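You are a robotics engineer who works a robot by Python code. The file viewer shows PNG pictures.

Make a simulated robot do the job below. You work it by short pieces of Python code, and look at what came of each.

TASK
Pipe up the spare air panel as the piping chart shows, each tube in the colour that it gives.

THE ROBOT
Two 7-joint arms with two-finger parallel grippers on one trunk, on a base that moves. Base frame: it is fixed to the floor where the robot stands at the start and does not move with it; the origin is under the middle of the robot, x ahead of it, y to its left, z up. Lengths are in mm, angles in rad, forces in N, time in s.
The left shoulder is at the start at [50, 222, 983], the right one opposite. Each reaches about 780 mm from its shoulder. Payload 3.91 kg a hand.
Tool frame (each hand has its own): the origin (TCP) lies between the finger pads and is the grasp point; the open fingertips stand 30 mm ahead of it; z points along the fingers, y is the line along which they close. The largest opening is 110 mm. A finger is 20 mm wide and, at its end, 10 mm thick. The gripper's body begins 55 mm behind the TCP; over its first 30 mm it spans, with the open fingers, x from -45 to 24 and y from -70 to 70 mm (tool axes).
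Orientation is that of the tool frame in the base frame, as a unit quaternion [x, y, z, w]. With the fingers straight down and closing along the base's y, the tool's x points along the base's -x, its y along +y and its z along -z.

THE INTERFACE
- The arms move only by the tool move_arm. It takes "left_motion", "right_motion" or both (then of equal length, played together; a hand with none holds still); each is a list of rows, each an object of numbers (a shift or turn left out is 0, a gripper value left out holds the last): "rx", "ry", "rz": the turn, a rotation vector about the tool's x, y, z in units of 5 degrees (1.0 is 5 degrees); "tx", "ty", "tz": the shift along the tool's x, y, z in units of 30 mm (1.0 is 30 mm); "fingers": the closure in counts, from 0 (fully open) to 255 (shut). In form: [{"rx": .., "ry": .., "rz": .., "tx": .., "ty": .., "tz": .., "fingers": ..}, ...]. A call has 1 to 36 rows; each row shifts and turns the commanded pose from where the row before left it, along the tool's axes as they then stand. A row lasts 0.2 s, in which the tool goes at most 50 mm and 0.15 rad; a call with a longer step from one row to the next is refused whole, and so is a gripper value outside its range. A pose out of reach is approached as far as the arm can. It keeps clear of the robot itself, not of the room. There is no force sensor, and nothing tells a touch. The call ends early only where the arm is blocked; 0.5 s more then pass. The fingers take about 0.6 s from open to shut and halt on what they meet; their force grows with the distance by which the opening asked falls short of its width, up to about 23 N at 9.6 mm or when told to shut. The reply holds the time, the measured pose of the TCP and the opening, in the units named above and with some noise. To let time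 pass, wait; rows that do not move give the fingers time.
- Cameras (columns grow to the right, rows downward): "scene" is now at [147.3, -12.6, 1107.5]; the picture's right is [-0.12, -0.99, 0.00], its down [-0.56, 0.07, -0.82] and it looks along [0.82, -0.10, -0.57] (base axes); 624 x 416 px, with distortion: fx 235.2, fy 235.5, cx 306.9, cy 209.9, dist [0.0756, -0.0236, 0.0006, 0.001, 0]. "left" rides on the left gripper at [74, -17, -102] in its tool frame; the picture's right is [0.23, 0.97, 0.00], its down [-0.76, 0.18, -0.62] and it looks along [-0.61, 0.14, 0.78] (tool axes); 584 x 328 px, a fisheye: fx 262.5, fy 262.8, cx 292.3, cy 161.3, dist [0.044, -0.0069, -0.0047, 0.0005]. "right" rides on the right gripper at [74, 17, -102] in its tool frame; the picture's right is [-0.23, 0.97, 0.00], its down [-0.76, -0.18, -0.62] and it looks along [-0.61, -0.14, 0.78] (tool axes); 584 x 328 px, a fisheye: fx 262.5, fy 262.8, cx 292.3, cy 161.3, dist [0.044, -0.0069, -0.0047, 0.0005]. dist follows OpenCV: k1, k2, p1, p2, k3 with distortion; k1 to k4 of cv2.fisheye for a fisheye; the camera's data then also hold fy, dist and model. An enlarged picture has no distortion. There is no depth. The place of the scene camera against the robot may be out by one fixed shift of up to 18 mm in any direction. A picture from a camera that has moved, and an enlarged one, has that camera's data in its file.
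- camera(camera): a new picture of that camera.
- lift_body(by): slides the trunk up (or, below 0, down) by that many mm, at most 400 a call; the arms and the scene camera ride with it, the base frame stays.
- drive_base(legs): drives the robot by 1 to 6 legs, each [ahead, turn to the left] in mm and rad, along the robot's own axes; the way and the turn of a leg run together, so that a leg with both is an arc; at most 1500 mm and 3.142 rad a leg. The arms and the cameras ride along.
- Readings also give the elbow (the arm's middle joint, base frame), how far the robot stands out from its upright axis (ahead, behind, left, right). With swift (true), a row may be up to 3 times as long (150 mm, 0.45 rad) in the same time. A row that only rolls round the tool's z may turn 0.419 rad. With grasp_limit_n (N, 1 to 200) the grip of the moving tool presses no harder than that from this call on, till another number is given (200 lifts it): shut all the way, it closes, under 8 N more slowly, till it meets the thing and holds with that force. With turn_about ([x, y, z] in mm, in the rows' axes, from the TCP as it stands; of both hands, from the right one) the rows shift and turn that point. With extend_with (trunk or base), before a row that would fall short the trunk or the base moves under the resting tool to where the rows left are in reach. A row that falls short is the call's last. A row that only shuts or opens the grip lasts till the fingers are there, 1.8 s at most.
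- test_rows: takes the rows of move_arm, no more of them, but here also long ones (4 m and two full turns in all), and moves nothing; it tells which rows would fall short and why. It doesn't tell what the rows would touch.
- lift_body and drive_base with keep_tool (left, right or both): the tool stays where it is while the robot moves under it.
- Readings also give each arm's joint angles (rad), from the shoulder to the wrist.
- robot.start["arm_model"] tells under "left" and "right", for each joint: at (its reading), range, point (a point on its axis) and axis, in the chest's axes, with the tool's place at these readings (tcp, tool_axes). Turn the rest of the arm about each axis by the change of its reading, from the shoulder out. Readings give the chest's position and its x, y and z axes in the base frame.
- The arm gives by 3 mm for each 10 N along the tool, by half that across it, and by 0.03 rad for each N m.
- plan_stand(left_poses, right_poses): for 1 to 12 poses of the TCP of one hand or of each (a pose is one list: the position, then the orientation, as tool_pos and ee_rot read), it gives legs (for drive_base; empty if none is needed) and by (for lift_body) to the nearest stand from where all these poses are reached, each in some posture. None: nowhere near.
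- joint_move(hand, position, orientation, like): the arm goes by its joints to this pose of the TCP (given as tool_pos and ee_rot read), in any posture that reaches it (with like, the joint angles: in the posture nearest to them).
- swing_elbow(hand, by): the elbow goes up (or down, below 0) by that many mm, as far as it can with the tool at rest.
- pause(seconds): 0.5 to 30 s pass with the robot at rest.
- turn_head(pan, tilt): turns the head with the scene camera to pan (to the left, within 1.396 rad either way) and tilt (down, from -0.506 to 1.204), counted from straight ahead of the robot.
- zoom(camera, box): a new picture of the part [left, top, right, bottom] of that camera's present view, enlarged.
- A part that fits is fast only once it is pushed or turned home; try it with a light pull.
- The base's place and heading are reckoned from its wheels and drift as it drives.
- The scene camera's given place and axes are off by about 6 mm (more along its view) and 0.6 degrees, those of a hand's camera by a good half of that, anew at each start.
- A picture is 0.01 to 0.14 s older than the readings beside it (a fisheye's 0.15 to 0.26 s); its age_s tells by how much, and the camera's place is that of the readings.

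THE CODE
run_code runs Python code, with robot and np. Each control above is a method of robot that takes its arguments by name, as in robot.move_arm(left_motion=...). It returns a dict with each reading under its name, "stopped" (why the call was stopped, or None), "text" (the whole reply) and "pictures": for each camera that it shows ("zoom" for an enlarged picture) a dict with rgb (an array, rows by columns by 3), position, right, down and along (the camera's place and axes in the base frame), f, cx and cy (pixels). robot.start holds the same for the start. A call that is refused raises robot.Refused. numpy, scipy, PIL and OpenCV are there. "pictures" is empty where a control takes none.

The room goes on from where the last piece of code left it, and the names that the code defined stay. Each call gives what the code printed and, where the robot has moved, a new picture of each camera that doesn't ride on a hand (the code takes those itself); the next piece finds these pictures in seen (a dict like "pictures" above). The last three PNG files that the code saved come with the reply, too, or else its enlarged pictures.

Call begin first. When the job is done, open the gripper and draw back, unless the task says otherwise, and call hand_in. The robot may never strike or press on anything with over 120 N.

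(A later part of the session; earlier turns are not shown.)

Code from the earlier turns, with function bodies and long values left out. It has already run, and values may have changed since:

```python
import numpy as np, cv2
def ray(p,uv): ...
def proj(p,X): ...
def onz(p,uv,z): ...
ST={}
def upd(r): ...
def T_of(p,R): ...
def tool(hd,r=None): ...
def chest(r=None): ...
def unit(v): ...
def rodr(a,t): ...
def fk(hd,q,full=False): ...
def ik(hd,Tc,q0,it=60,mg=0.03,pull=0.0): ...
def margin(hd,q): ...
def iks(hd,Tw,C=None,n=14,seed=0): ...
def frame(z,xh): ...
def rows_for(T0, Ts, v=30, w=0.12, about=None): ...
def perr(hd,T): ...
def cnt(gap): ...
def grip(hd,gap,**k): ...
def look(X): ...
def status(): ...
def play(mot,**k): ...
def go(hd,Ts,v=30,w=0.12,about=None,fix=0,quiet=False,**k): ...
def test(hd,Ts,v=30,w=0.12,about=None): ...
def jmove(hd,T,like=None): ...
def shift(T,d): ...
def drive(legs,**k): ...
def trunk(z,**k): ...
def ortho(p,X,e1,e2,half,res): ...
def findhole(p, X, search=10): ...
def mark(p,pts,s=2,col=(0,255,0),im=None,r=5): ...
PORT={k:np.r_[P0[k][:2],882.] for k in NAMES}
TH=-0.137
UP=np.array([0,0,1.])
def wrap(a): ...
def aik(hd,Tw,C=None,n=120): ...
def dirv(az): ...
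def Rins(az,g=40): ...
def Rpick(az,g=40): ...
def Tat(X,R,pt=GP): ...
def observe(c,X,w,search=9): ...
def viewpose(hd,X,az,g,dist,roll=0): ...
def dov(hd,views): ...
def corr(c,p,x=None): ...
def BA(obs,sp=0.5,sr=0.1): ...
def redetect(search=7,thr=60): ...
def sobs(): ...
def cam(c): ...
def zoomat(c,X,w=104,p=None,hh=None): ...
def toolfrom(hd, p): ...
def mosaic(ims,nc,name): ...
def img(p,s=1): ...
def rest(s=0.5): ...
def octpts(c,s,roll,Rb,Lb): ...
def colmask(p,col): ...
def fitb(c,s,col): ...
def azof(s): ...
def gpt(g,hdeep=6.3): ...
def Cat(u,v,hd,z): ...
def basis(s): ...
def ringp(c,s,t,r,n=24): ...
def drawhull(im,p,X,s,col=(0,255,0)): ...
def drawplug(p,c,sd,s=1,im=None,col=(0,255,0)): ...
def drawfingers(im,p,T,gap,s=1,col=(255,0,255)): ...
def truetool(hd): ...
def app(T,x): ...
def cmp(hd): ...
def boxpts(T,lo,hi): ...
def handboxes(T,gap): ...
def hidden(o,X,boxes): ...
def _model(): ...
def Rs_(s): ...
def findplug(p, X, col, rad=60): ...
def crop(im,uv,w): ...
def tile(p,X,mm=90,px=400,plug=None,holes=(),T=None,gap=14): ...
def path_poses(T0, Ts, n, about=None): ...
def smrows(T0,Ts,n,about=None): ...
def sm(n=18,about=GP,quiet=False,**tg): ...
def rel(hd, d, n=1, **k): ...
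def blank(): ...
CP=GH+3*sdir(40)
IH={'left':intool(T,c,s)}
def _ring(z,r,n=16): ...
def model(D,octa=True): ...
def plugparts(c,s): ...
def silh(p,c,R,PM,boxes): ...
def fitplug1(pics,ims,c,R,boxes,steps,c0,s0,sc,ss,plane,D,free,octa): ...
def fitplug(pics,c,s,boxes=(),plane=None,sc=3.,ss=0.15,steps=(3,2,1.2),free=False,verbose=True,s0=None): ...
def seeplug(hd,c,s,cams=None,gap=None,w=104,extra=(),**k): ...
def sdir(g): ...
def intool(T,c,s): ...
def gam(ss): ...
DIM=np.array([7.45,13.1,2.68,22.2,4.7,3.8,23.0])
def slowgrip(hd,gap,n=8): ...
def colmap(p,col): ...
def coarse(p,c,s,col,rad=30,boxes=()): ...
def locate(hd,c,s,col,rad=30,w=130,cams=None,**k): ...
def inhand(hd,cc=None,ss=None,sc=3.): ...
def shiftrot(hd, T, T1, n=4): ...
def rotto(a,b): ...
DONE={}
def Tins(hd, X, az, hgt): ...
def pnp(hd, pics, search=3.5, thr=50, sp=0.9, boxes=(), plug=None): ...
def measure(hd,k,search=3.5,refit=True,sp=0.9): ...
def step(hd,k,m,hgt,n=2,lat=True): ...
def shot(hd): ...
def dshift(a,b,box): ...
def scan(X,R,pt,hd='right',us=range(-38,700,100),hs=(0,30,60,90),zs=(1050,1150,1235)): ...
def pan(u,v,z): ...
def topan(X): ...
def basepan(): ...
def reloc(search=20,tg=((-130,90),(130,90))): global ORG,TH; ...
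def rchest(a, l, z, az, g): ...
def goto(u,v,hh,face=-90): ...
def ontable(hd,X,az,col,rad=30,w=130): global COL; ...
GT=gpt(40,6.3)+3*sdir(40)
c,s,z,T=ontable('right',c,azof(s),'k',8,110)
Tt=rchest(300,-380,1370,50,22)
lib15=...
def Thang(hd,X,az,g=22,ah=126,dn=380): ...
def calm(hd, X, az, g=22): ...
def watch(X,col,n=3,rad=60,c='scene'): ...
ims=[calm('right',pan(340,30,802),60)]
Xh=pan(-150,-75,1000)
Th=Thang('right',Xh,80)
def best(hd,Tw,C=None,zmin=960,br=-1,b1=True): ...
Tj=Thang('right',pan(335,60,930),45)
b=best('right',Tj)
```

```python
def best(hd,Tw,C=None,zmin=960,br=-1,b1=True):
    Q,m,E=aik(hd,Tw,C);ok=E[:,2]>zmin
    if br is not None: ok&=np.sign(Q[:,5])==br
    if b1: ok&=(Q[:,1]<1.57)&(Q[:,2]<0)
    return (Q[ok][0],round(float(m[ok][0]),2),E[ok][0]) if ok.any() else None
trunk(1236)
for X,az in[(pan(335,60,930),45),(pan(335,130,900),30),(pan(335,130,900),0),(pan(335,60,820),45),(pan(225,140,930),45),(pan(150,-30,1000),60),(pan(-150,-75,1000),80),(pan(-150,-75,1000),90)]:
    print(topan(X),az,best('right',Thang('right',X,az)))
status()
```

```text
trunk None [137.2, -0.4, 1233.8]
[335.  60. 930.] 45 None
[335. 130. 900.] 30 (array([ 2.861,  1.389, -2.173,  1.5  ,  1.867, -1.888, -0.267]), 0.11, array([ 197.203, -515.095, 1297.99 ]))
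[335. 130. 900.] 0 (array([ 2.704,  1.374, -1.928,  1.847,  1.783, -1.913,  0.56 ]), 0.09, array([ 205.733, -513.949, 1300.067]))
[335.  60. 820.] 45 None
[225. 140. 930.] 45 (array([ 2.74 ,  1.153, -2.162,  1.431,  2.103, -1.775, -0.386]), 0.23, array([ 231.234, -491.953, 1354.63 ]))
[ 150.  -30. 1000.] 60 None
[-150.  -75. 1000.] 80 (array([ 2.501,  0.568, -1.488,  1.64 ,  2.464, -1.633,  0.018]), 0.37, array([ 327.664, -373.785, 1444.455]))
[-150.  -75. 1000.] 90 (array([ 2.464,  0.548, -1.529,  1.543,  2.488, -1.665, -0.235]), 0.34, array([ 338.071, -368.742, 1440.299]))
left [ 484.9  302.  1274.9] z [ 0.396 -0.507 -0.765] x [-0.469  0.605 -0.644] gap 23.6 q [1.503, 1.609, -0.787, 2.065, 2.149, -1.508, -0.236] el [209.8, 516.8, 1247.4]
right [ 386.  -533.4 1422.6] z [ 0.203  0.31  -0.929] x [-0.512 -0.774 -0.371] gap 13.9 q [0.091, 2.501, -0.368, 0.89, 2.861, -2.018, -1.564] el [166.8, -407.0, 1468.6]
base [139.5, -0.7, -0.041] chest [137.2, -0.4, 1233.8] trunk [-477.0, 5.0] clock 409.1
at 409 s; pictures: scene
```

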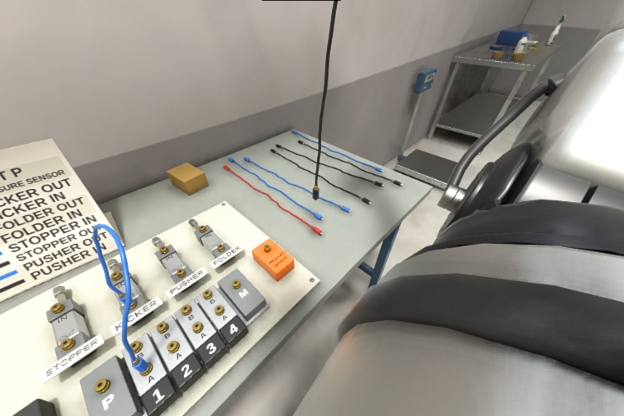

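```python
Tj=Thang('right',pan(240,130,950),45,g=33);b=best('right',Tj);print(b)
try: jmove('right',Tj,b[0])
except robot.Refused as e: print(e)
look(pan(150,60,1050));status()
```

```text
(array([ 2.73 ,  1.296, -2.006,  1.456,  2.082, -1.764, -0.39 ]), 0.24, array([ 214.304, -507.555, 1320.465]))
jmove right None [ 0.885 -0.057 -1.056] 0.23 [0.129, 2.117, 0.23, 1.457, 2.456, -1.492, -0.616] [166.7, -474.5, 1396.5]
left [ 484.8  301.9 1275.4] z [ 0.396 -0.507 -0.765] x [-0.469  0.605 -0.644] gap 23.6 q [1.501, 1.614, -0.789, 2.068, 2.149, -1.501, -0.237] el [208.9, 519.0, 1251.4]
right [ 510.3 -434.  1354.1] z [ 0.428  0.333 -0.841] x [-0.665 -0.514 -0.542] gap 13.9 q [0.129, 2.117, 0.229, 1.457, 2.456, -1.492, -0.618] el [166.8, -476.3, 1396.6]
base [139.5, -0.7, -0.041] chest [136.7, -1.0, 1235.7] trunk [-477.0, 5.0] clock 413.7
at 414 s; pictures: scene
```

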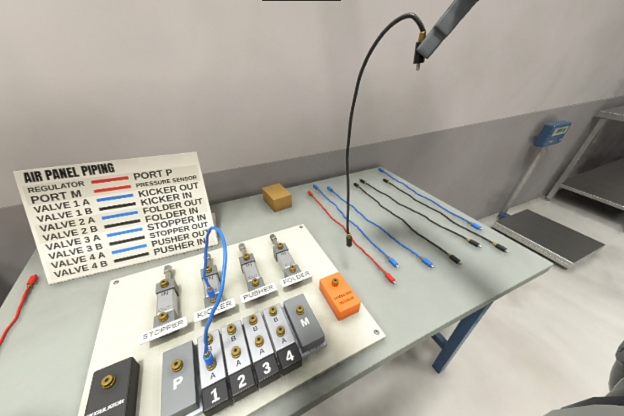

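```python
Tn=rchest(320,-400,1300,30,40);print(topan(Tn[:3,3]))
sm(16,right=Tn)
r=upd(robot.swing_elbow(hand='right',by=1236-ST['right_elbow'][2]));print(r['stopped'],r['right_joint angles'],r['right_elbow'])
Th=Thang('right',pan(-150,-75,1000),80,g=33);Tm=Thang('right',pan(150,-40,960),60,g=36)
print(test('right',[Tm,Th]))
```

```text
[ 342.325  -59.599 1315.171]
right err [-2.222  0.583  0.671] 0.4 q [1.073, 2.002, -0.443, 1.925, 2.278, -1.426, -0.305]
None [1.707, 1.738, -0.826, 1.923, 2.059, -1.693, -0.129] [130.6, -520.0, 1241.9]
every row is in reach
at 423 s; pictures: scene
```

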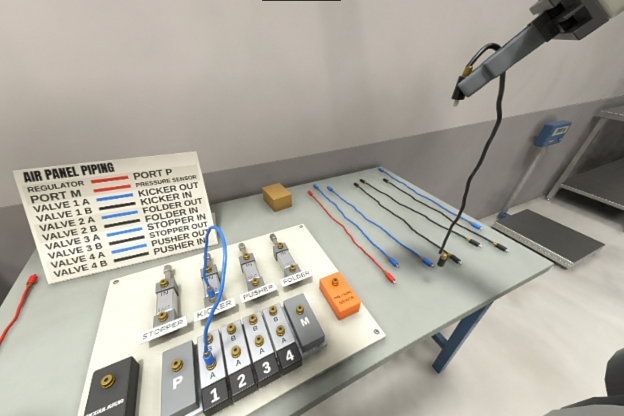

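```python
Th=Thang('right',pan(-170,-70,1000),80,g=22);Tm=Thang('right',pan(170,20,940),50,g=24)
print(test('right',[Tm]))
sm(18,right=Tm);rest(1);look(pan(100,0,1100));a=img(cam('scene'))
print(test('right',[Thang('right',pan(30,-80,980),75,g=22),Th]))
a.save('a.png')
```

```text
every row is in reach
right err [ 0.213 -1.986  1.217] 0.19 q [2.349, 1.375, -1.358, 1.847, 2.15, -2.009, -0.021]
every row is in reach
at 435 s; pictures: scene, a.png
```

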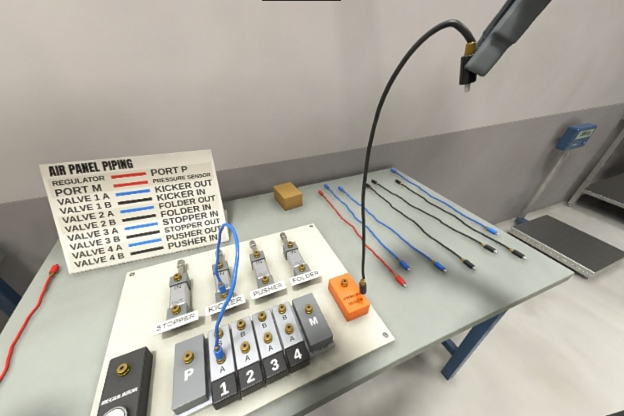

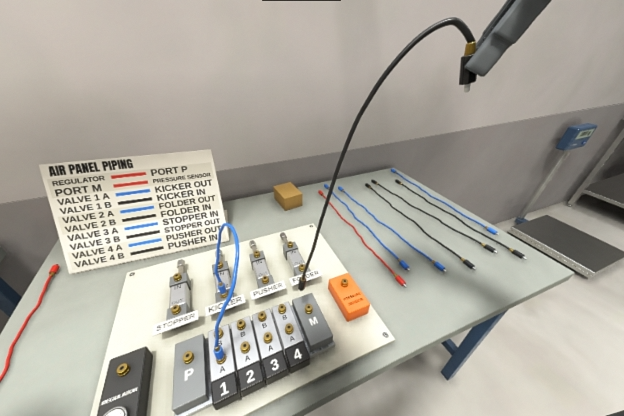

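```python
look(pan(225,160,850))
ims=[calm('right',pan(235,170,812),45,g=24)]
sm(12,right=Thang('right',pan(235,150,950),45,g=24))
z=watch(pan(235,150,950),'k');ims.append(tile(z,pan(235,150,950),160,300));mosaic(ims,3,'m.png')
```

```text
right err [-0.649 -1.121 -1.683] 0.48 q [2.299, 1.159, -1.506, 1.319, 1.897, -1.96, -0.36]
[[-15.735 -17.927  -2.134   0.948]
 [-14.282 -11.426  -5.726   0.966]
 [-13.645 -12.399  -4.36    0.963]]
at 462 s; pictures: scene, m.png
```

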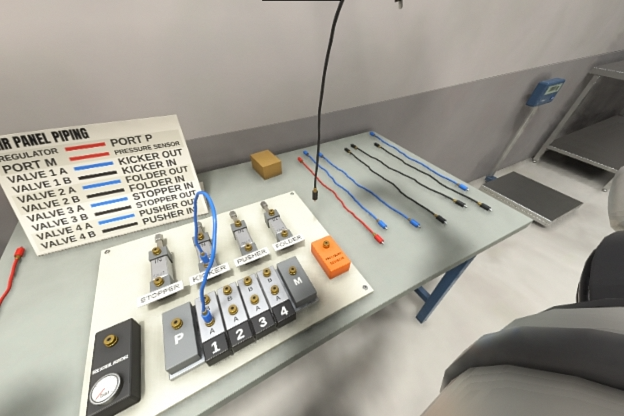

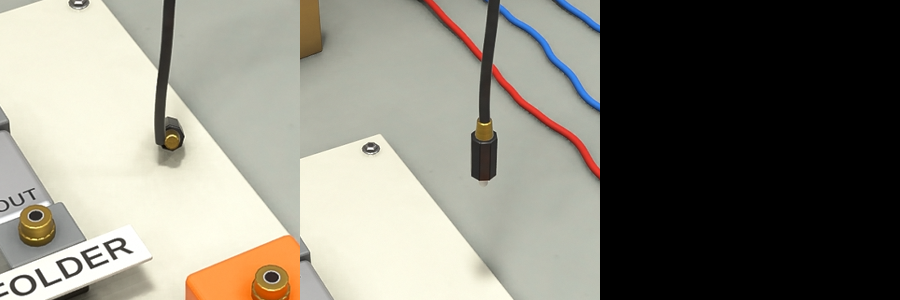

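```python
Xh=pan(-170,-65,1000);Th=Thang('right',Xh,80,g=22)
sm(36,right=[Thang('right',pan(200,-60,980),55,g=24),Thang('right',pan(60,-90,1000),75,g=22),Th])
grip('left',70)
TLp=Tat(Xh-dirv(-70)*80-UP*5,Rins(-70,40),CP);print(best('left',TLp),test('left',TLp))
sm(20,left=TLp);look(Xh);rest(1)
z=zoomat('left',Xh,200);z2=zoomat('scene',Xh,104);mosaic([tile(z,Xh,160,400),tile(z2,Xh,160,400)],2,'m.png')
```

```text
right err [-0.188  0.385 -0.452] 0.14 q [2.536, 0.508, -1.569, 1.59, 2.489, -1.581, -0.024]
(array([-0.039,  0.958, -0.011,  2.331,  1.48 , -1.371, -0.619]), 0.18, array([ 218.941,  461.912, 1063.444])) every row is in reach
left err [-0.722  1.587  0.467] 0.42 q [1.023, 1.475, -1.33, 2.334, 1.714, -0.771, -0.63]
at 477 s; pictures: scene, m.png
```

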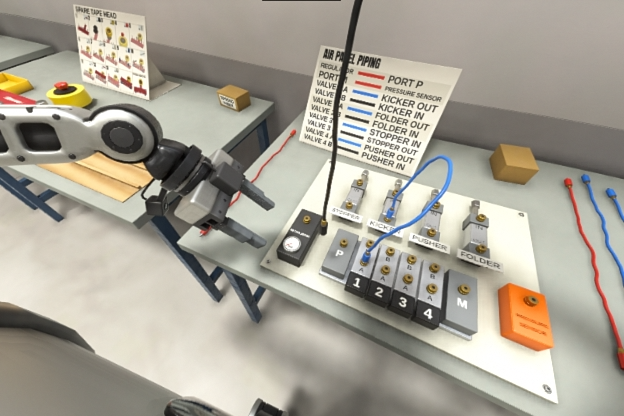

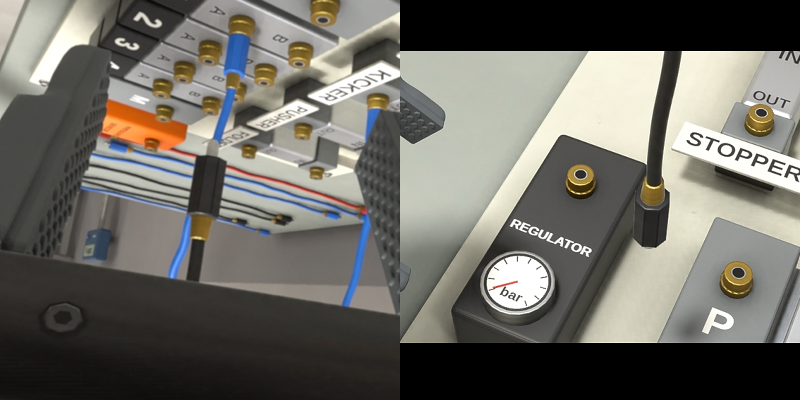

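```python
COL='k'
c,s,pics,T=locate('left',Xh,-UP,'k',45,150);ims=[tile(p,c,70,300,(c,s)) for p in pics]
shiftrot('left',T,Tat(c,rotto(-UP,s)@Rins(-70,40),CP),12);slowgrip('left',36,4);rest()
c,s,pics,T=locate('left',c,s,'k',10,110);ims+=[tile(p,c,70,300,(c,s)) for p in pics];mosaic(ims,4,'m.png')
```

```text
coarse [  5.957 -21.071 -15.993] [3.6, 3.6] [1.39, 0.94]
plug [494.908  66.864 987.351] [ 0.005 -0.011 -1.   ] inl 0.59 
 in tool [-74.046   2.59   95.9  ] gamma 39.5 side -0.0
coarse [-1.823 -0.883 -3.139] [3.1, 3.1] [1.58, 0.81]
plug [495.114  66.909 986.907] [-0.002 -0.011 -1.   ] inl 0.63 
 in tool [-2.226  0.072 24.271] gamma 40.1 side -0.4
at 482 s; pictures: scene, m.png
```

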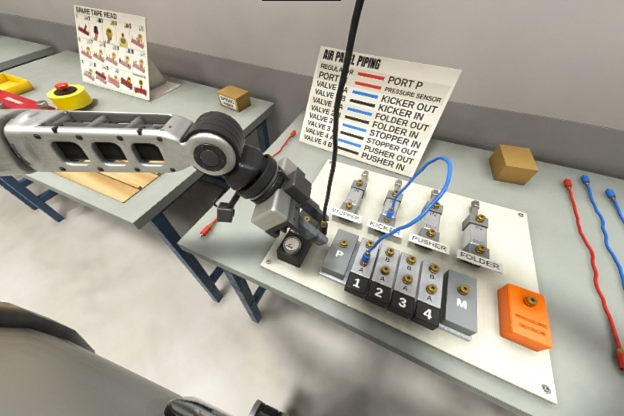

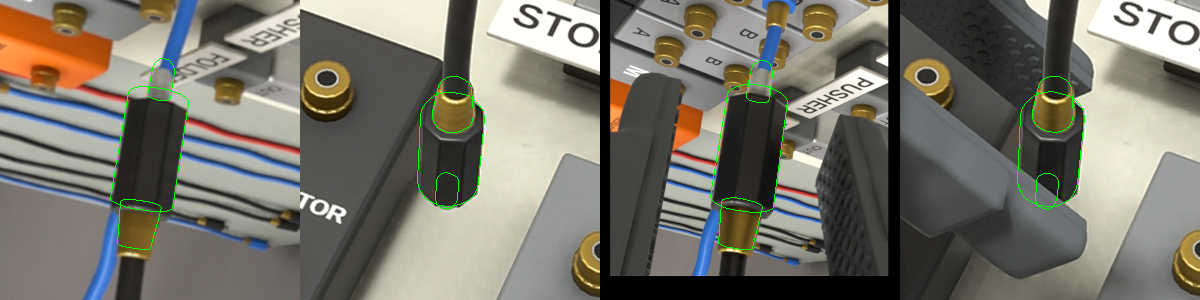

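```python
print(grip('left',0));rest();IH['left']=intool(T,c,s);ims=[inhand('left')]
sm(24,left=Tins('left',pan(-170,-30,864),-70,330),right=Tins('right',pan(110,-30,864),75,340));rest(1)
def side(hd):
    cc,ss=IH[hd];T=truetool(hd);c=app(T,cc);look(c);T=truetool(hd);c=app(T,cc)
    pics=[zoomat(hd,c,104),zoomat('scene',c,104)];T=toolfrom(hd,pics[0])
    c,s=fitplug(pics,app(T,cc),T[:3,:3]@ss,handboxes(T,14),verbose=False);c2,s2=intool(T,c,s);print(hd,'two views',c2,round(gam(s2),1),'own',cc,round(gam(ss),1))
    return (c2,s2),[tile(p,c,60,300,(c,s)) for p in pics]
a,i1=side('left');b,i2=side('right');mosaic(i1+i2,4,'m.png')
```

```text
13.5
left in hand [-4.333  0.369 24.442] gamma 40.6
left err [ 0.697  1.384 -0.52 ] 0.17 q [1.571, 1.005, -1.049, 2.112, 1.95, -1.309, -0.129]
right err [ 0.98  -1.728 -0.532] 0.52 q [2.239, 1.349, -1.707, 2.147, 2.236, -1.267, -0.342]
left two views [-3.7    0.217 23.155] 40.0 own [-4.333  0.369 24.442] 40.6
right two views [-2.736  0.135 28.66 ] 40.7 own [-3.694 -0.249 30.233] 40.1
at 492 s; pictures: scene, m.png
```

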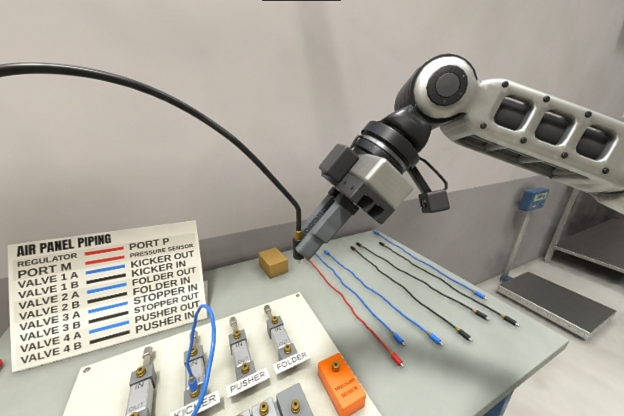

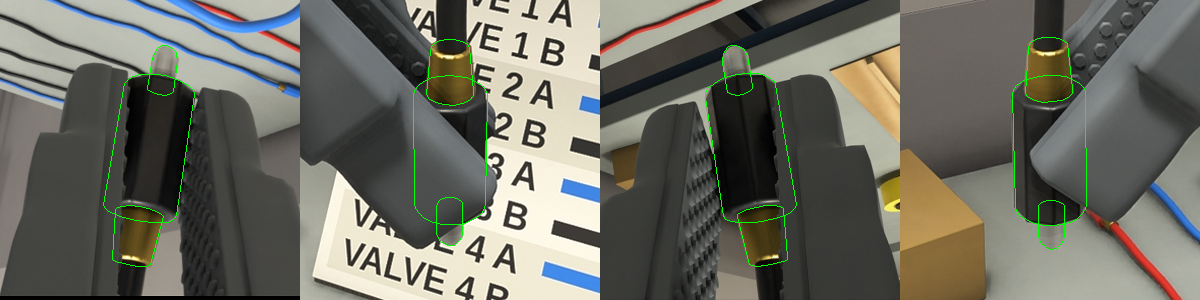

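```python
IH['left']=a;IH['right']=b
src=open('lib13.py').read()
src=src.replace("c2,s2=intool(T,c,s);print(' in hand',c2,round(gam(s2),1),'moved',c2-cc);cc,ss=c2,s2;IH[hd]=(cc,ss)",
"c2,s2=intool(T,c,s);rv=unit(cc-CAMP[hd]);d=c2-cc;d-=rv*(d@rv);print(' in hand moved',d,'dgamma',round(gam(s2)-gam(ss),1));cc=cc+d;IH[hd]=(cc,ss);c=app(T,cc);s=T[:3,:3]@ss")
src=src.replace("DONE={}\n","")
src+='''
def side(hd,use=True):
    cc,ss=IH[hd];T=truetool(hd);c=app(T,cc);look(c);T=truetool(hd);c=app(T,cc)
    pics=[zoomat(hd,c,104),zoomat('scene',c,104)];T=toolfrom(hd,pics[0])
    c,s=fitplug(pics,app(T,cc),T[:3,:3]@ss,handboxes(T,14),verbose=False);c2,s2=intool(T,c,s);print(hd,'two views',c2,round(gam(s2),1),'own',cc,round(gam(ss),1))
    s2[1]=0;s2=unit(s2)
    if use:IH[hd]=(c2,s2)
    return [tile(p,c,60,300,(c,s)) for p in pics]
def step(hd,k,m,hgt,n=2,lat=True):
    d=np.r_[-m['e'][:2]*lat,hgt-m['e'][2]];rel(hd,d,n);rest();return measure(hd,k)
def shot(hd,px=300):
    cc,ss=IH[hd];p=cam(hd);T=toolfrom(hd,p);z=zoomat(hd,app(T,cc+ss*8),110,p);T=toolfrom(hd,z);return tile(z,app(T,cc+ss*12),45,px)
def align(hd,k,m=None):
    m=m or measure(hd,k)
    for i in range(4):
        if i and np.linalg.norm(m['e'][:2])<0.45 and abs(m['e'][2]-5.5)<1.5:break
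        m=step(hd,k,m,5.5)
    return m
PRE={}
def push(hd,k,m):
    ims=[m['im'].resize((300,300))];z0=ST[hd+'_tool_pos'][2];h0=m['e'][2]
    rel(hd,np.r_[-m['e'][:2]*0.7,-h0+1],2);cmd=-1
    for i,d in enumerate((6,4,3,3,3,2)):
        rel(hd,[0,0,-d],2);rest();cmd+=d;dep=z0-ST[hd+'_tool_pos'][2]-h0;print('  cmd',cmd,'depth',round(dep,1))
        if i==0:
            ims.append(shot(hd))
            if dep<1.5:print('NOT ENTERING');break
        if dep>8.0 and cmd-dep>5:break
    PRE[hd]=cmd-dep;ims.append(shot(hd));return ims,dep>8.0
def tug(hd):
    zs=ST[hd+'_tool_pos'][2];rel(hd,[0,0,PRE[hd]+2.5],3);rest();print('  pull moved',round(ST[hd+'_tool_pos'][2]-zs,1));im=shot(hd)
    rel(hd,[0,0,-2.2],1);PRE[hd]=0;return im
def letgo(hd,k,az,col,back=110,up=60):
    grip(hd,22);DONE[k]=col;T=tool(hd);T1=shift(T,-T[:3,2]*25-dirv(az)*15)
    sm(7,quiet=True,**{hd:T1});im=tile(zoomat(hd,PORT[k]+UP*15,110),PORT[k]+UP*12,60,300)
    sm(10,quiet=True,**{hd:shift(T1,-dirv(az)*back+UP*up)});return im
'''
open('lib13.py','w').write(src);exec(src)
for az in(70,80,90,100):print(az,best('right',Tins('right',PORT['KI'],az,0)),best('left',Tins('left',PORT['1B'],-az,0)))
sm(24,left=Tins('left',pan(-130,39,864),-88,150),right=Tins('right',pan(90,230,864),78,290))
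sm(16,left=[Tins('left',pan(-90,39,864),-88,50),Tins('left',PORT['1B'],-88,25)],right=Tins('right',pan(60,240,864),78,190))
sm(7,left=Tins('left',PORT['1B'],-88,9));look(pan(-30,100,950));rest()
m=align('left','1B');mosaic([m['im'],img(m['zw']).resize((400,400))],2,'m.png')
```

```text
70 (array([ 1.231,  0.345, -1.591,  0.863,  1.985, -0.727, -0.916]), 0.75, array([ 445.032, -316.352, 1141.161])) (array([ 0.826,  0.561, -1.235,  1.709,  1.177, -0.886, -0.347]), 0.8, array([ 398.356,  354.626, 1064.279]))
80 (array([ 1.228,  0.241, -1.539,  0.613,  2.122, -0.923, -1.253]), 0.58, array([ 452.796, -286.324, 1138.832])) (array([ 0.863,  0.534, -1.232,  1.611,  1.375, -0.942, -0.64 ]), 0.9, array([ 407.203,  347.327, 1069.434]))
90 None (array([ 1.139,  0.525, -1.582,  1.498,  1.769, -0.817, -0.922]), 0.93, array([ 443.693,  342.478, 1125.043]))
100 None (array([ 1.154,  0.464, -1.572,  1.373,  1.898, -0.95 , -1.175]), 0.87, array([ 451.607,  325.669, 1125.764]))
left err [ 1.176 -2.521  0.394] 0.43 q [1.253, 0.756, -1.269, 1.747, 1.822, -1.155, -0.757]
right err [-0.798  1.505  0.591] 0.47 q [1.85, 0.618, -1.745, 0.892, 2.351, -1.328, -1.04]
left err [-1.355  1.547  0.645] 0.35 q [1.037, 0.536, -1.382, 1.555, 1.614, -0.942, -0.813]
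right err [ 1.508 -0.545 -2.109] 0.55 q [1.639, 0.586, -1.73, 0.932, 2.314, -1.121, -1.108]
left err [ 0.745 -2.253 -1.155] 0.45 q [1.012, 0.532, -1.391, 1.541, 1.59, -0.92, -0.822]
 in hand moved [ 0.1   -0.065  0.071] dgamma 0.1
 pnp ['1B', 'P', '1B'] [-0.444 -0.571  0.085] [-0.     0.015 -0.017] rms 0.29
 tip-port [-1.297  1.686  8.642] tilt [-0.014  0.508] target seen True
 in hand moved [-0.03   0.017 -0.021] dgamma -0.0
 pnp ['1B', 'P'] [ 0.359  0.63  -0.576] [ 0.042 -0.009  0.   ] rms 0.4
 tip-port [-0.005 -0.324  6.024] tilt [0.048 0.589] target seen True
at 506 s; pictures: scene, m.png
```

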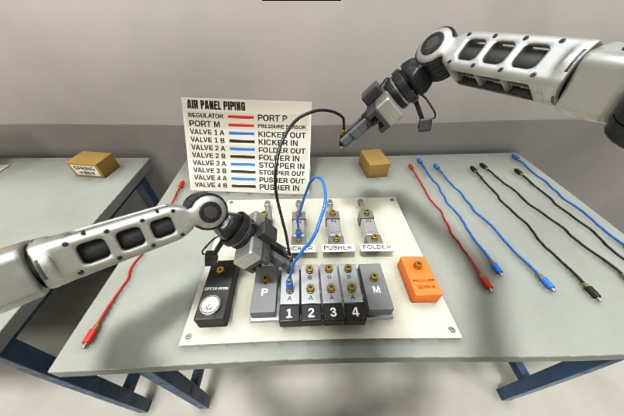

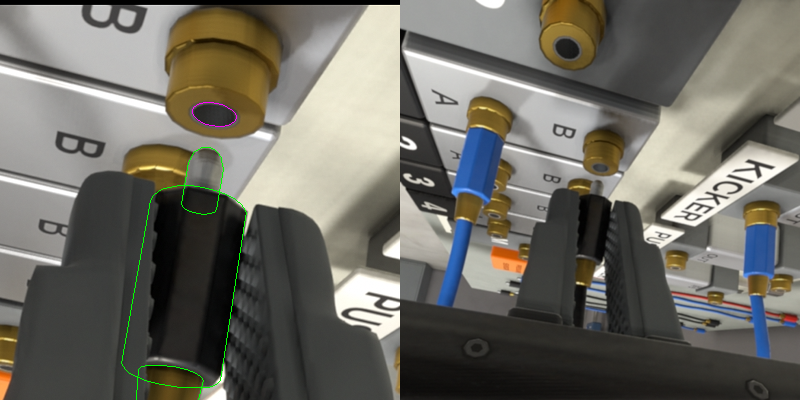

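```python
ims,ok=push('left','1B',m)
if ok: ims.append(tug('left'))
mosaic(ims,4,'m.png')
```

```text
cmd 5 depth 2.5
  cmd 9 depth 4.4
  cmd 12 depth 5.8
  cmd 15 depth 8.7
  pull moved 0.3
at 513 s; pictures: scene, m.png
```

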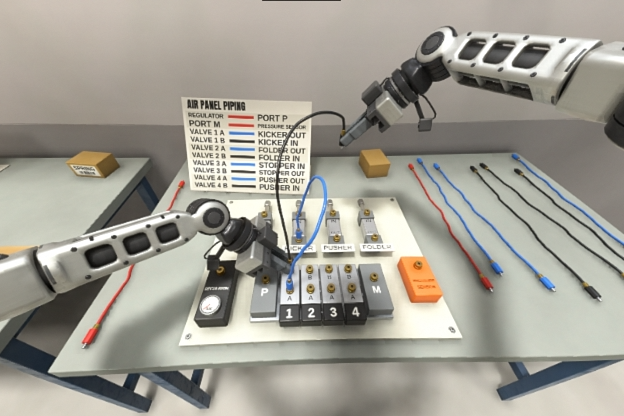

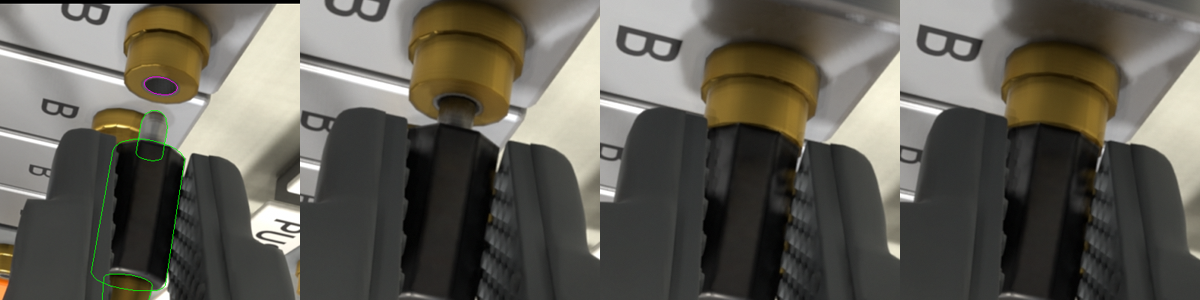

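```python
ims=[letgo('left','1B',-88,'k').resize((400,400))]
sm(14,left=Tat(pan(-330,0,1090),Rins(-60,40),CP))
sm(18,right=[Tins('right',pan(20,250,864),78,80),Tins('right',PORT['KI'],78,30)])
sm(7,right=Tins('right',PORT['KI'],78,9));rest()
m=align('right','KI');mosaic(ims+[m['im'],img(m['zw']).resize((400,400))],3,'m.png')
```

```text
left err [-0.823  0.075 -0.733] 0.53 q [1.164, 1.412, -1.08, 1.986, 1.946, -1.101, -0.653]
right err [0.038 0.324 1.082] 0.25 q [1.319, 0.305, -1.707, 0.757, 2.241, -0.84, -1.161]
right err [-1.862  0.024 -0.118] 0.48 q [1.299, 0.265, -1.744, 0.681, 2.299, -0.833, -1.222]
 in hand moved [ 0.088 -0.042  0.046] dgamma -0.2
 pnp ['KI', 'KI'] [ 1.743 -0.654  0.183] [-0.005 -0.047 -0.074] rms 0.73
 tip-port [ 1.472 -0.867  9.474] tilt [ 0.004 -0.314] target seen True
 in hand moved [0.002 0.013 0.003] dgamma -0.2
 pnp ['KI', 'KI'] [ 1.275 -0.831 -0.172] [-0.029 -0.023 -0.061] rms 0.6
 tip-port [-0.845 -0.233  4.884] tilt [-0.022 -0.271] target seen True
 in hand moved [-0.003 -0.008 -0.003] dgamma -0.2
 pnp ['KI', 'KI'] [0.132 0.185 0.24 ] [ 0.018 -0.01  -0.001] rms 0.18
 tip-port [-0.075  0.828  5.327] tilt [-0.075 -0.366] target seen True
 in hand moved [0.001 0.011 0.002] dgamma -0.2
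 pnp ['KI', 'KI'] [ 0.12  -0.22  -0.155] [-0.014  0.002 -0.008] rms 0.18
 tip-port [0.256 0.351 4.418] tilt [-0.037 -0.301] target seen True
at 532 s; pictures: scene, m.png
```

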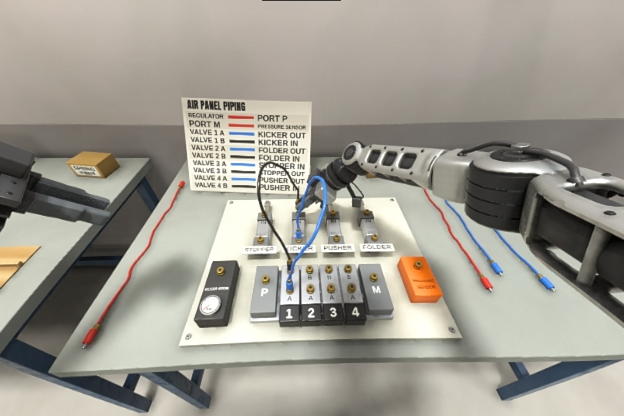

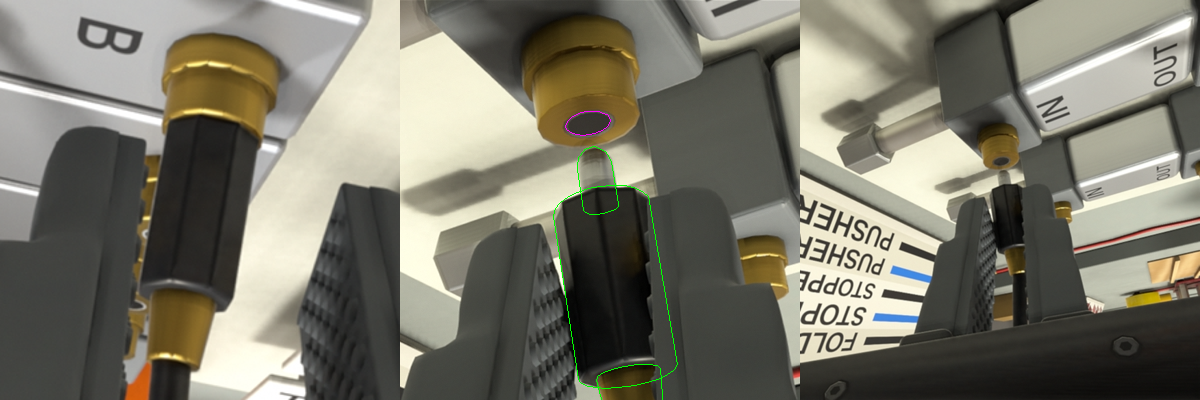

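```python
ims,ok=push('right','KI',m)
if ok: ims.append(tug('right'))
mosaic(ims,4,'m.png')
```

```text
cmd 5 depth 2.0
  cmd 9 depth 3.8
  cmd 12 depth 3.7
  cmd 15 depth 9.6
  pull moved 0.4
at 539 s; pictures: scene, m.png
```

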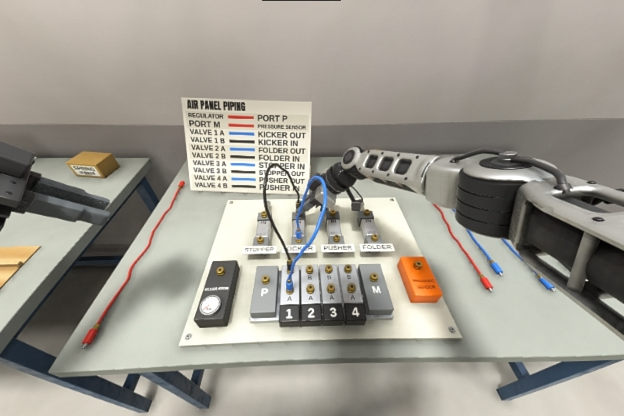

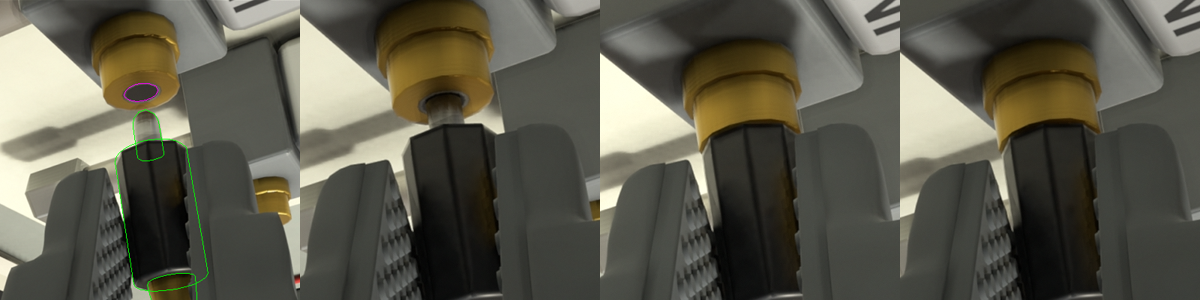

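```python
ims=[letgo('right','KI',78,'k')]
lib16 = r'''
def turnto(hh,tol=0.7,**k):
    for i in range(3):
        d=np.degrees(wrap(np.radians(hh-basepan()[2])))
        if abs(d)<tol:break
        r=upd(robot.drive_base(legs=[[0.,float(np.radians(d))]],**k))
        if r['stopped']:print('DRIVE STOPPED',r['stopped']);return False
    return True
def goto(u,v,hh,face=-90):
    u0,v0,h0=basepan();d=np.array([u-u0,v-v0]);L=np.linalg.norm(d)
    a=np.degrees(np.arctan2(-d[0],d[1]));sg=1
    if abs(wrap(np.radians(a-face)))>np.pi/2:a=np.degrees(wrap(np.radians(a+180)));sg=-1
    if not turnto(a,1.0):return False
    r=upd(robot.drive_base(legs=[[float(sg*L),0.]]))
    if r['stopped']:print('DRIVE STOPPED',r['stopped']);return False
    ok=turnto(hh,2.5);print('base',np.round(basepan(),1));return ok
def travel(): return sm(20,quiet=True,left=rchest(390,250,1260,-50,40),right=rchest(390,-250,1260,50,40))
def survey(X,w=260):
    look(X);z=zoomat('scene',X,w);return z
'''
open('lib16.py','w').write(lib16); exec(lib16)
sm(14,right=Tat(pan(260,130,1150),Rins(65,40),CP))
travel();goto(490,-420,28)
z=survey(pan(630,60,810),220);mark(z,[proj(z,pan(629,7,809))],1.5).save('a.png');status()
```

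```text
right err [-0.577  0.485  0.967] 0.46 q [1.847, 1.288, -1.689, 1.478, 2.169, -1.269, -0.897]
base [ 484.1 -410.7   27.1]
left [ 331.5 -143.5 1276.5] z [ 0.55  -0.328 -0.768] x [-0.662  0.39  -0.64 ] gap 22.3 q [1.494, 1.356, -0.803, 2.047, 1.969, -1.491, -0.063] el [9.7, 5.9, 1250.3]
right [ 502.5 -642.5 1276.2] z [ 0.235  0.6   -0.765] x [-0.272 -0.715 -0.644] gap 21.6 q [2.096, 1.422, -1.464, 2.066, 2.042, -1.375, -0.105] el [326.4, -970.5, 1277.1]
base [59.3, -517.5, 0.343] chest [57.8, -519.8, 1243.4] trunk [-485.0, -3.0] clock 565.9
at 566 s; pictures: scene, a.png
```

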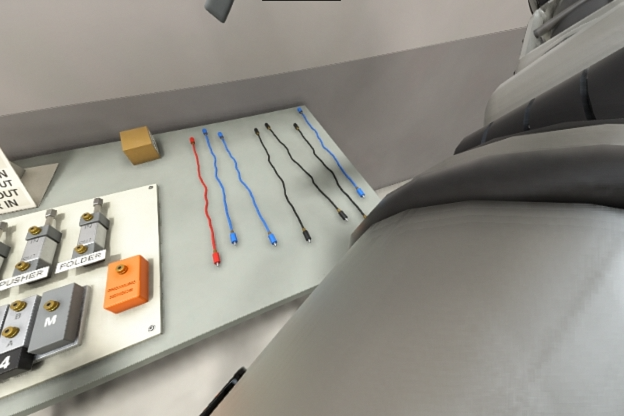

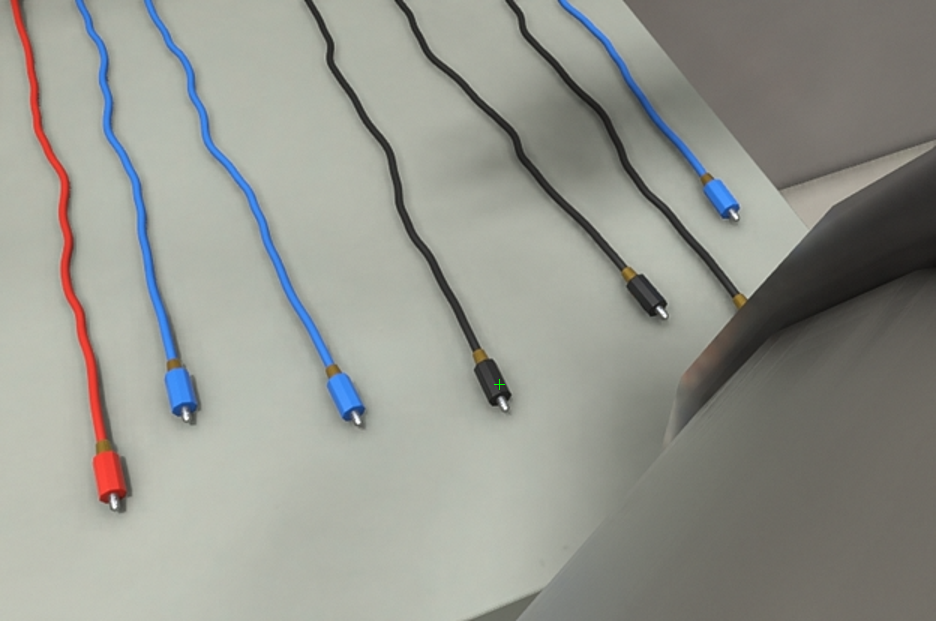

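```python
X=onz(z,np.array([492,381])/1.5,809);az=182;print(topan(X))
Tb=Tat(X+UP*45-dirv(az)*10,Rpick(az),GT);Ta=Tat(X+UP*220+dirv(0)*60,Rins(20,-10))
print(best('right',Ta),best('right',Tb,b1=False,zmin=930),test('right',[Ta,Tb]))
```

```text
[625.578  10.684 809.   ]
(array([ 1.979,  1.24 , -2.064,  1.91 ,  1.777, -1.557,  0.741]), 0.45, array([ 371.866, -937.223, 1279.603])) (array([ 1.345,  0.823, -2.138,  1.129,  2.29 , -1.579,  0.511]), 0.43, array([ 442.607, -838.985, 1184.877])) every row is in reach
at 566 s; pictures: scene
```

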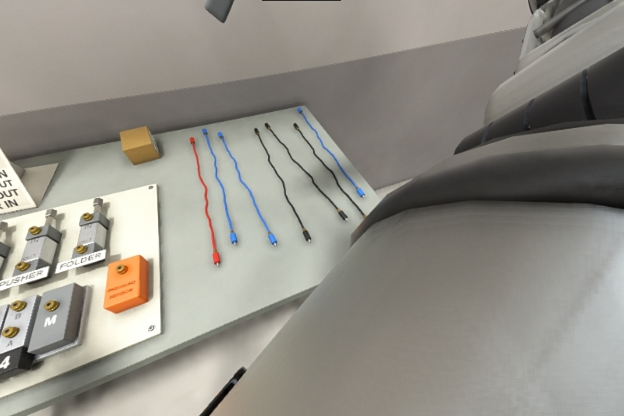

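```python
lib17 = r'''
GT=gpt(40,6.3)+3*sdir(40)
def ontable(hd,X,az,col,rad=30,w=130):
    global COL;COL=col
    p=cam(hd);z=zoomat(hd,X,w,p);s=dirv(az);uv,q=coarse(z,X,s,col,rad);c=onz(z,uv,809.2);T=toolfrom(hd,z)
    c,s=fitplug([z],c,s,handboxes(T,ST[hd+'_finger_gap']),plane=(np.array([0,0,809.2]),UP,0.5),ss=0.3,steps=(4,3,2,1.2),verbose=False)
    print('score',round(q,2),'pan',topan(c),'az',round(azof(s),1));return c,s,z,T,q
def hover(hd,X,az,col,via=None):
    grip(hd,36);Tb=Tat(X+UP*45-dirv(az)*10,Rpick(az),GT)
    if not sm(28,**{hd:(via or [])+[shift(Tb,[0,0,90]),Tb]}):return None
    rest();c,s,z,T,q=ontable(hd,X,az,col,22);ims=[tile(z,c,90,300,(c,s))]
    if q<1.0:return ims,None
    shiftrot(hd,T,shift(Tat(c,Rpick(azof(s)),GT),[0,0,12]),8);rest()
    c,s,z,T,q=ontable(hd,c,azof(s),col,8,110);ims.append(tile(z,c,70,300,(c,s)));print(intool(T,c,s),ST[hd+'_joint angles'])
    return ims,(c,s,T,q)
def pick(hd,c,s,T):
    cc,ss=intool(T,c,s);rel(hd,T[:3,:3]@(cc-GT)-UP*0.7,4);rest()
    slowgrip(hd,18,3);g=grip(hd,0);rel(hd,[0,0,30],5);rest();IH[hd]=(GT+[0.5,0,1],sdir(40));print('gap',g,ST[hd+'_finger_gap'])
    return inhand(hd).resize((300,300))
'''
open('lib17.py','w').write(lib17); exec(lib17)
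ims,o=hover('right',X,az,'k',[Ta])
if o and o[3]>1.0 and abs(intool(o[2],o[0],o[1])[0][1])<3: ims.append(pick('right',*o[:3]))
mosaic(ims,3,'m.png')
```

```text
right err [-1.15  -0.094  3.344] 0.35 q [1.269, 0.846, -1.997, 1.122, 2.199, -1.62, 0.541]
score 1.04 pan [626.592  12.996 807.957] az 180.4
score 1.09 pan [624.429  12.087 807.959] az 180.5
(array([-13.482,  -0.308,  35.58 ]), array([0.631, 0.   , 0.776])) [1.189, 0.817, -1.983, 1.073, 2.21, -1.569, 0.525]
gap 13.6 13.6
right in hand [-3.738  0.096 26.835] gamma 39.7
at 583 s; pictures: scene, m.png
```

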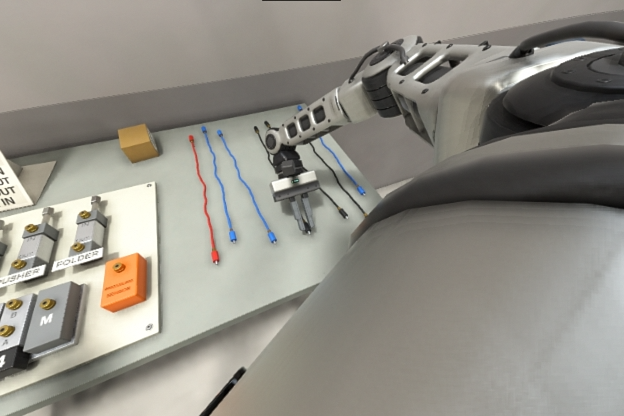

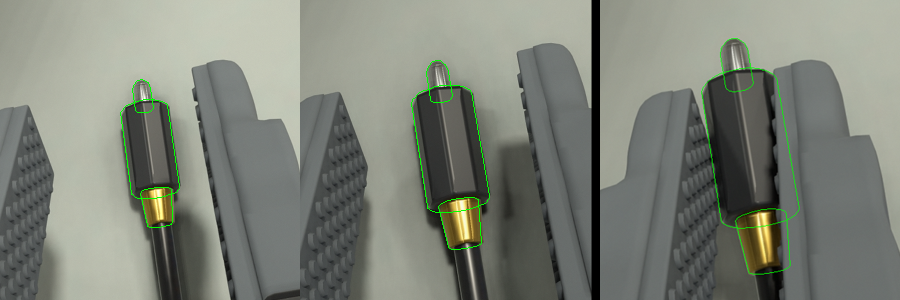

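```python
u0,v0,h0=basepan();res=[]
for hh in(27,10,-5):
    C=Cat(u0,v0,hh,1240)
    for du in(-100,-30,40,110):
        for v in(0,80,160):
            for az in(30,55,80):
                X=pan(u0+du,v,930);a=best('right',Thang('right',X,az),C);a2=best('right',Thang('right',X-UP*105,az),C);b=best('left',Tat(X,Rins(-60,40),CP),C)
                if a and b and a2:res.append((min(a[1],b[1],a2[1]),hh,du,v,az,a[1],b[1]))
res.sort(reverse=True)
for hh in(27,10,-5):print([r for r in res if r[1]==hh][:6])
```

```text
[(0.39, 27, -100, 80, 80, 0.39, 0.57), (0.29, 27, -100, 80, 55, 0.38, 0.57), (0.27, 27, -30, 80, 80, 0.27, 0.41), (0.27, 27, -100, 0, 80, 0.36, 0.78), (0.26, 27, -100, 80, 30, 0.38, 0.57), (0.23, 27, -30, 80, 55, 0.27, 0.41)]
[(0.58, 10, -100, 160, 55, 0.58, 0.79), (0.54, 10, -100, 160, 30, 0.54, 0.79), (0.53, 10, -30, 160, 55, 0.53, 0.64), (0.53, 10, -100, 80, 55, 0.55, 0.91), (0.52, 10, -100, 80, 80, 0.52, 0.91), (0.51, 10, -30, 160, 30, 0.51, 0.64)]
[(0.61, -5, -100, 80, 55, 0.61, 0.65), (0.59, -5, -30, 160, 30, 0.59, 1.04), (0.58, -5, -30, 80, 55, 0.58, 0.67), (0.57, -5, 40, 160, 30, 0.57, 0.88), (0.57, -5, -100, 80, 30, 0.57, 0.65), (0.56, -5, -30, 160, 55, 0.56, 1.04)]
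at 583 s; pictures: none, as the robot has not moved
```

```python
sm(20,right=[shift(tool('right'),UP*120),Tat(pan(635,110,1050),Rins(15,-5))])
turnto(-3,2.5,keep_tool='right');print(basepan())
Td=Thang('right',pan(625,190,802+22-8),25);print(best('right',Td),test('right',Td))
sm(30,right=Td);look(pan(600,150,950));rest(1);status()
```

```text
right err [ 2.128 -0.793 -2.856] 0.17 q [1.84, 1.276, -1.789, 1.822, 1.712, -1.653, 0.752]
(np.float64(486.5469246949575), np.float64(-408.31908641843773), np.float64(-3.320707950620385))
(array([ 2.173,  0.789, -1.828,  1.741,  1.852, -1.33 ,  0.434]), 0.68, array([ 211.087, -975.529, 1355.681])) every row is in reach
right err [-0.783  0.569  1.28 ] 0.33 q [1.972, 0.808, -1.569, 1.745, 1.724, -1.463, 0.473]
left [ 484.4 -333.5 1276.2] z [ 0.311 -0.56  -0.768] x [-0.375  0.671 -0.64 ] gap 22.3 q [1.539, 1.339, -0.82, 2.028, 1.974, -1.515, -0.051] el [284.9, -43.2, 1246.1]
right [ 504.3 -777.8 1218.1] z [ 0.358  0.114 -0.927] x [-0.885 -0.274 -0.376] gap 13.6 q [1.972, 0.808, -1.569, 1.745, 1.724, -1.463, 0.473] el [226.7, -983.6, 1318.7]
base [61.3, -520.2, -0.188] chest [58.0, -518.8, 1235.7] trunk [-476.0, 7.0] clock 602.4
at 602 s; pictures: scene
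```

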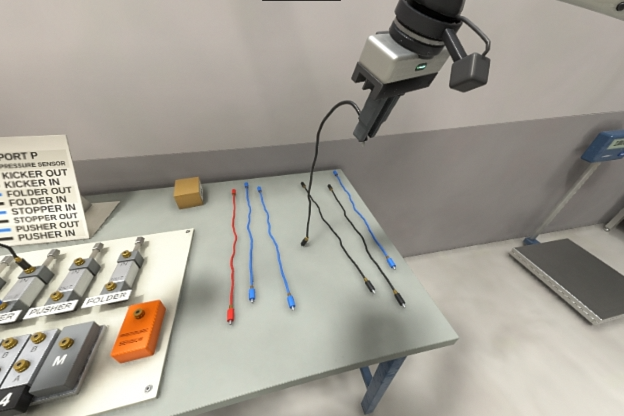

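```python
src=open('lib17.py').read()+'''
def reach(hd,Xh,az,col,dz=-12):
    global COL;COL=col
    X=Xh+UP*dz;grip(hd,70);sm(20,quiet=True,**{hd:Tat(X-dirv(az)*85,Rins(az,40),CP)});look(X);rest(1)
    z=watch(X,col,2,50)
    c,s,pics,T=locate(hd,X,-UP,col,50,170);ims=[tile(p,c,70,300,(c,s)) for p in pics]
    if np.linalg.norm(c-X)>55:return ims,None
    shiftrot(hd,T,Tat(c,rotto(-UP,s)@Rins(az,40),CP),12);slowgrip(hd,36,4);rest()
    c,s,pics,T=locate(hd,c,s,col,10,110);ims+=[tile(p,c,70,300,(c,s)) for p in pics]
    return ims,(c,s,T)
def take(hd,c,s,T):
    cc,ss=intool(T,c,s);d=cc-CP-sdir(40)*0.8
    if np.linalg.norm(d)>1.0:rel(hd,T[:3,:3]@d,2)
    print('gap',grip(hd,0));rest();IH[hd]=(CP,unit([ss[0],0,ss[2]]));return inhand(hd).resize((300,300))
def sides():
    sm(24,quiet=True,left=T_rel('left',390,140,1210,-72),right=T_rel('right',390,-140,1220,72));rest(1)
    return side('left')+side('right')
def T_rel(hd,a,l,z,az):
    x,y,hg=ST['robot x, y, heading'];X=np.array([x,y,0])+rodr(UP,hg)@[a,l,z]
    return Tins(hd,X,az+np.degrees(hg-TH),-DIM[3])
'''
open('lib17.py','w').write(src);exec(src)
rel('right',[0,0,36],30);Xh=pan(500,100,940)
sm(24,right=[shift(tool('right'),UP*80),Thang('right',Xh,50)])
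ims,o=reach('left',Xh,-65,'k');mosaic(ims,4,'m.png')
```

```text
right err [1.164 0.328 1.38 ] 0.25 q [2.142, 0.592, -1.377, 1.552, 2.014, -1.682, 0.183]
[[-6.518 -5.063 -5.251  1.135]
 [-6.518 -5.063 -5.251  1.136]]
coarse [-8.041 -4.102  0.681] [2.9, 2.9] [1.62, 1.14]
plug [ 558.539 -604.842  930.095] [ 0.006 -0.007 -1.   ] inl 0.59 
 in tool [-70.359  -6.285  81.997] gamma 39.4 side 0.2
coarse [-4.09   1.055 -1.622] [3.2, 3.2] [1.53, 0.81]
plug [ 557.121 -604.279  932.488] [ 0.014 -0.013 -1.   ] inl 0.73 
 in tool [-3.147 -0.504 22.274] gamma 39.4 side 0.2
at 627 s; pictures: scene, m.png
```

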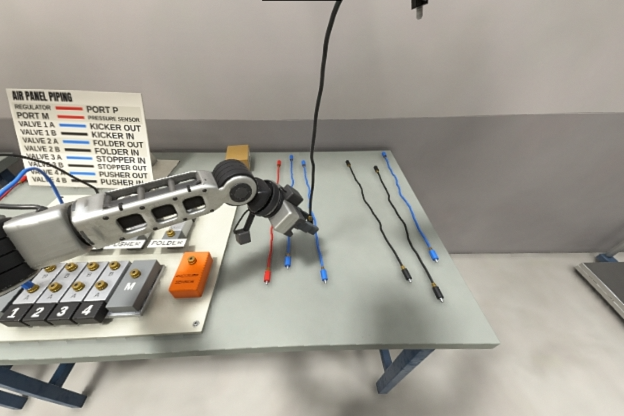

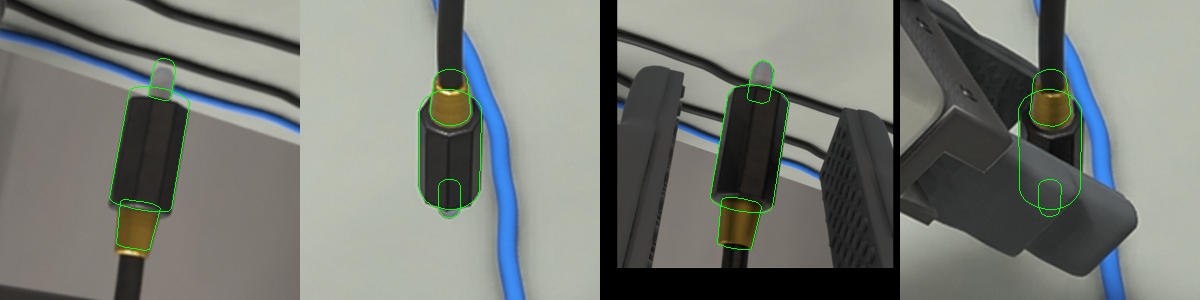

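```python
ims=[take('left',*o)]+sides();mosaic(ims,5,'m.png')
goto(-25,-410,0);reloc();look(pan(30,100,950))
```

```text
gap 14.0
left in hand [-3.466  0.505 28.251] gamma 40.7
left two views [-3.012  0.377 27.238] 39.9 own [-3.466  0.505 28.251] 40.7
right two views [-3.645  0.022 27.667] 41.1 own [-3.738  0.096 26.835] 39.7
base [  -7.7 -415.8   -0.7]
reloc [-2.859  3.532  0.019] n 23 inl 23
reloc [-0.    -0.001  0.   ] n 23 inl 23
base [ -12.5 -412.3   -1.8]
at 653 s; pictures: scene, m.png
```

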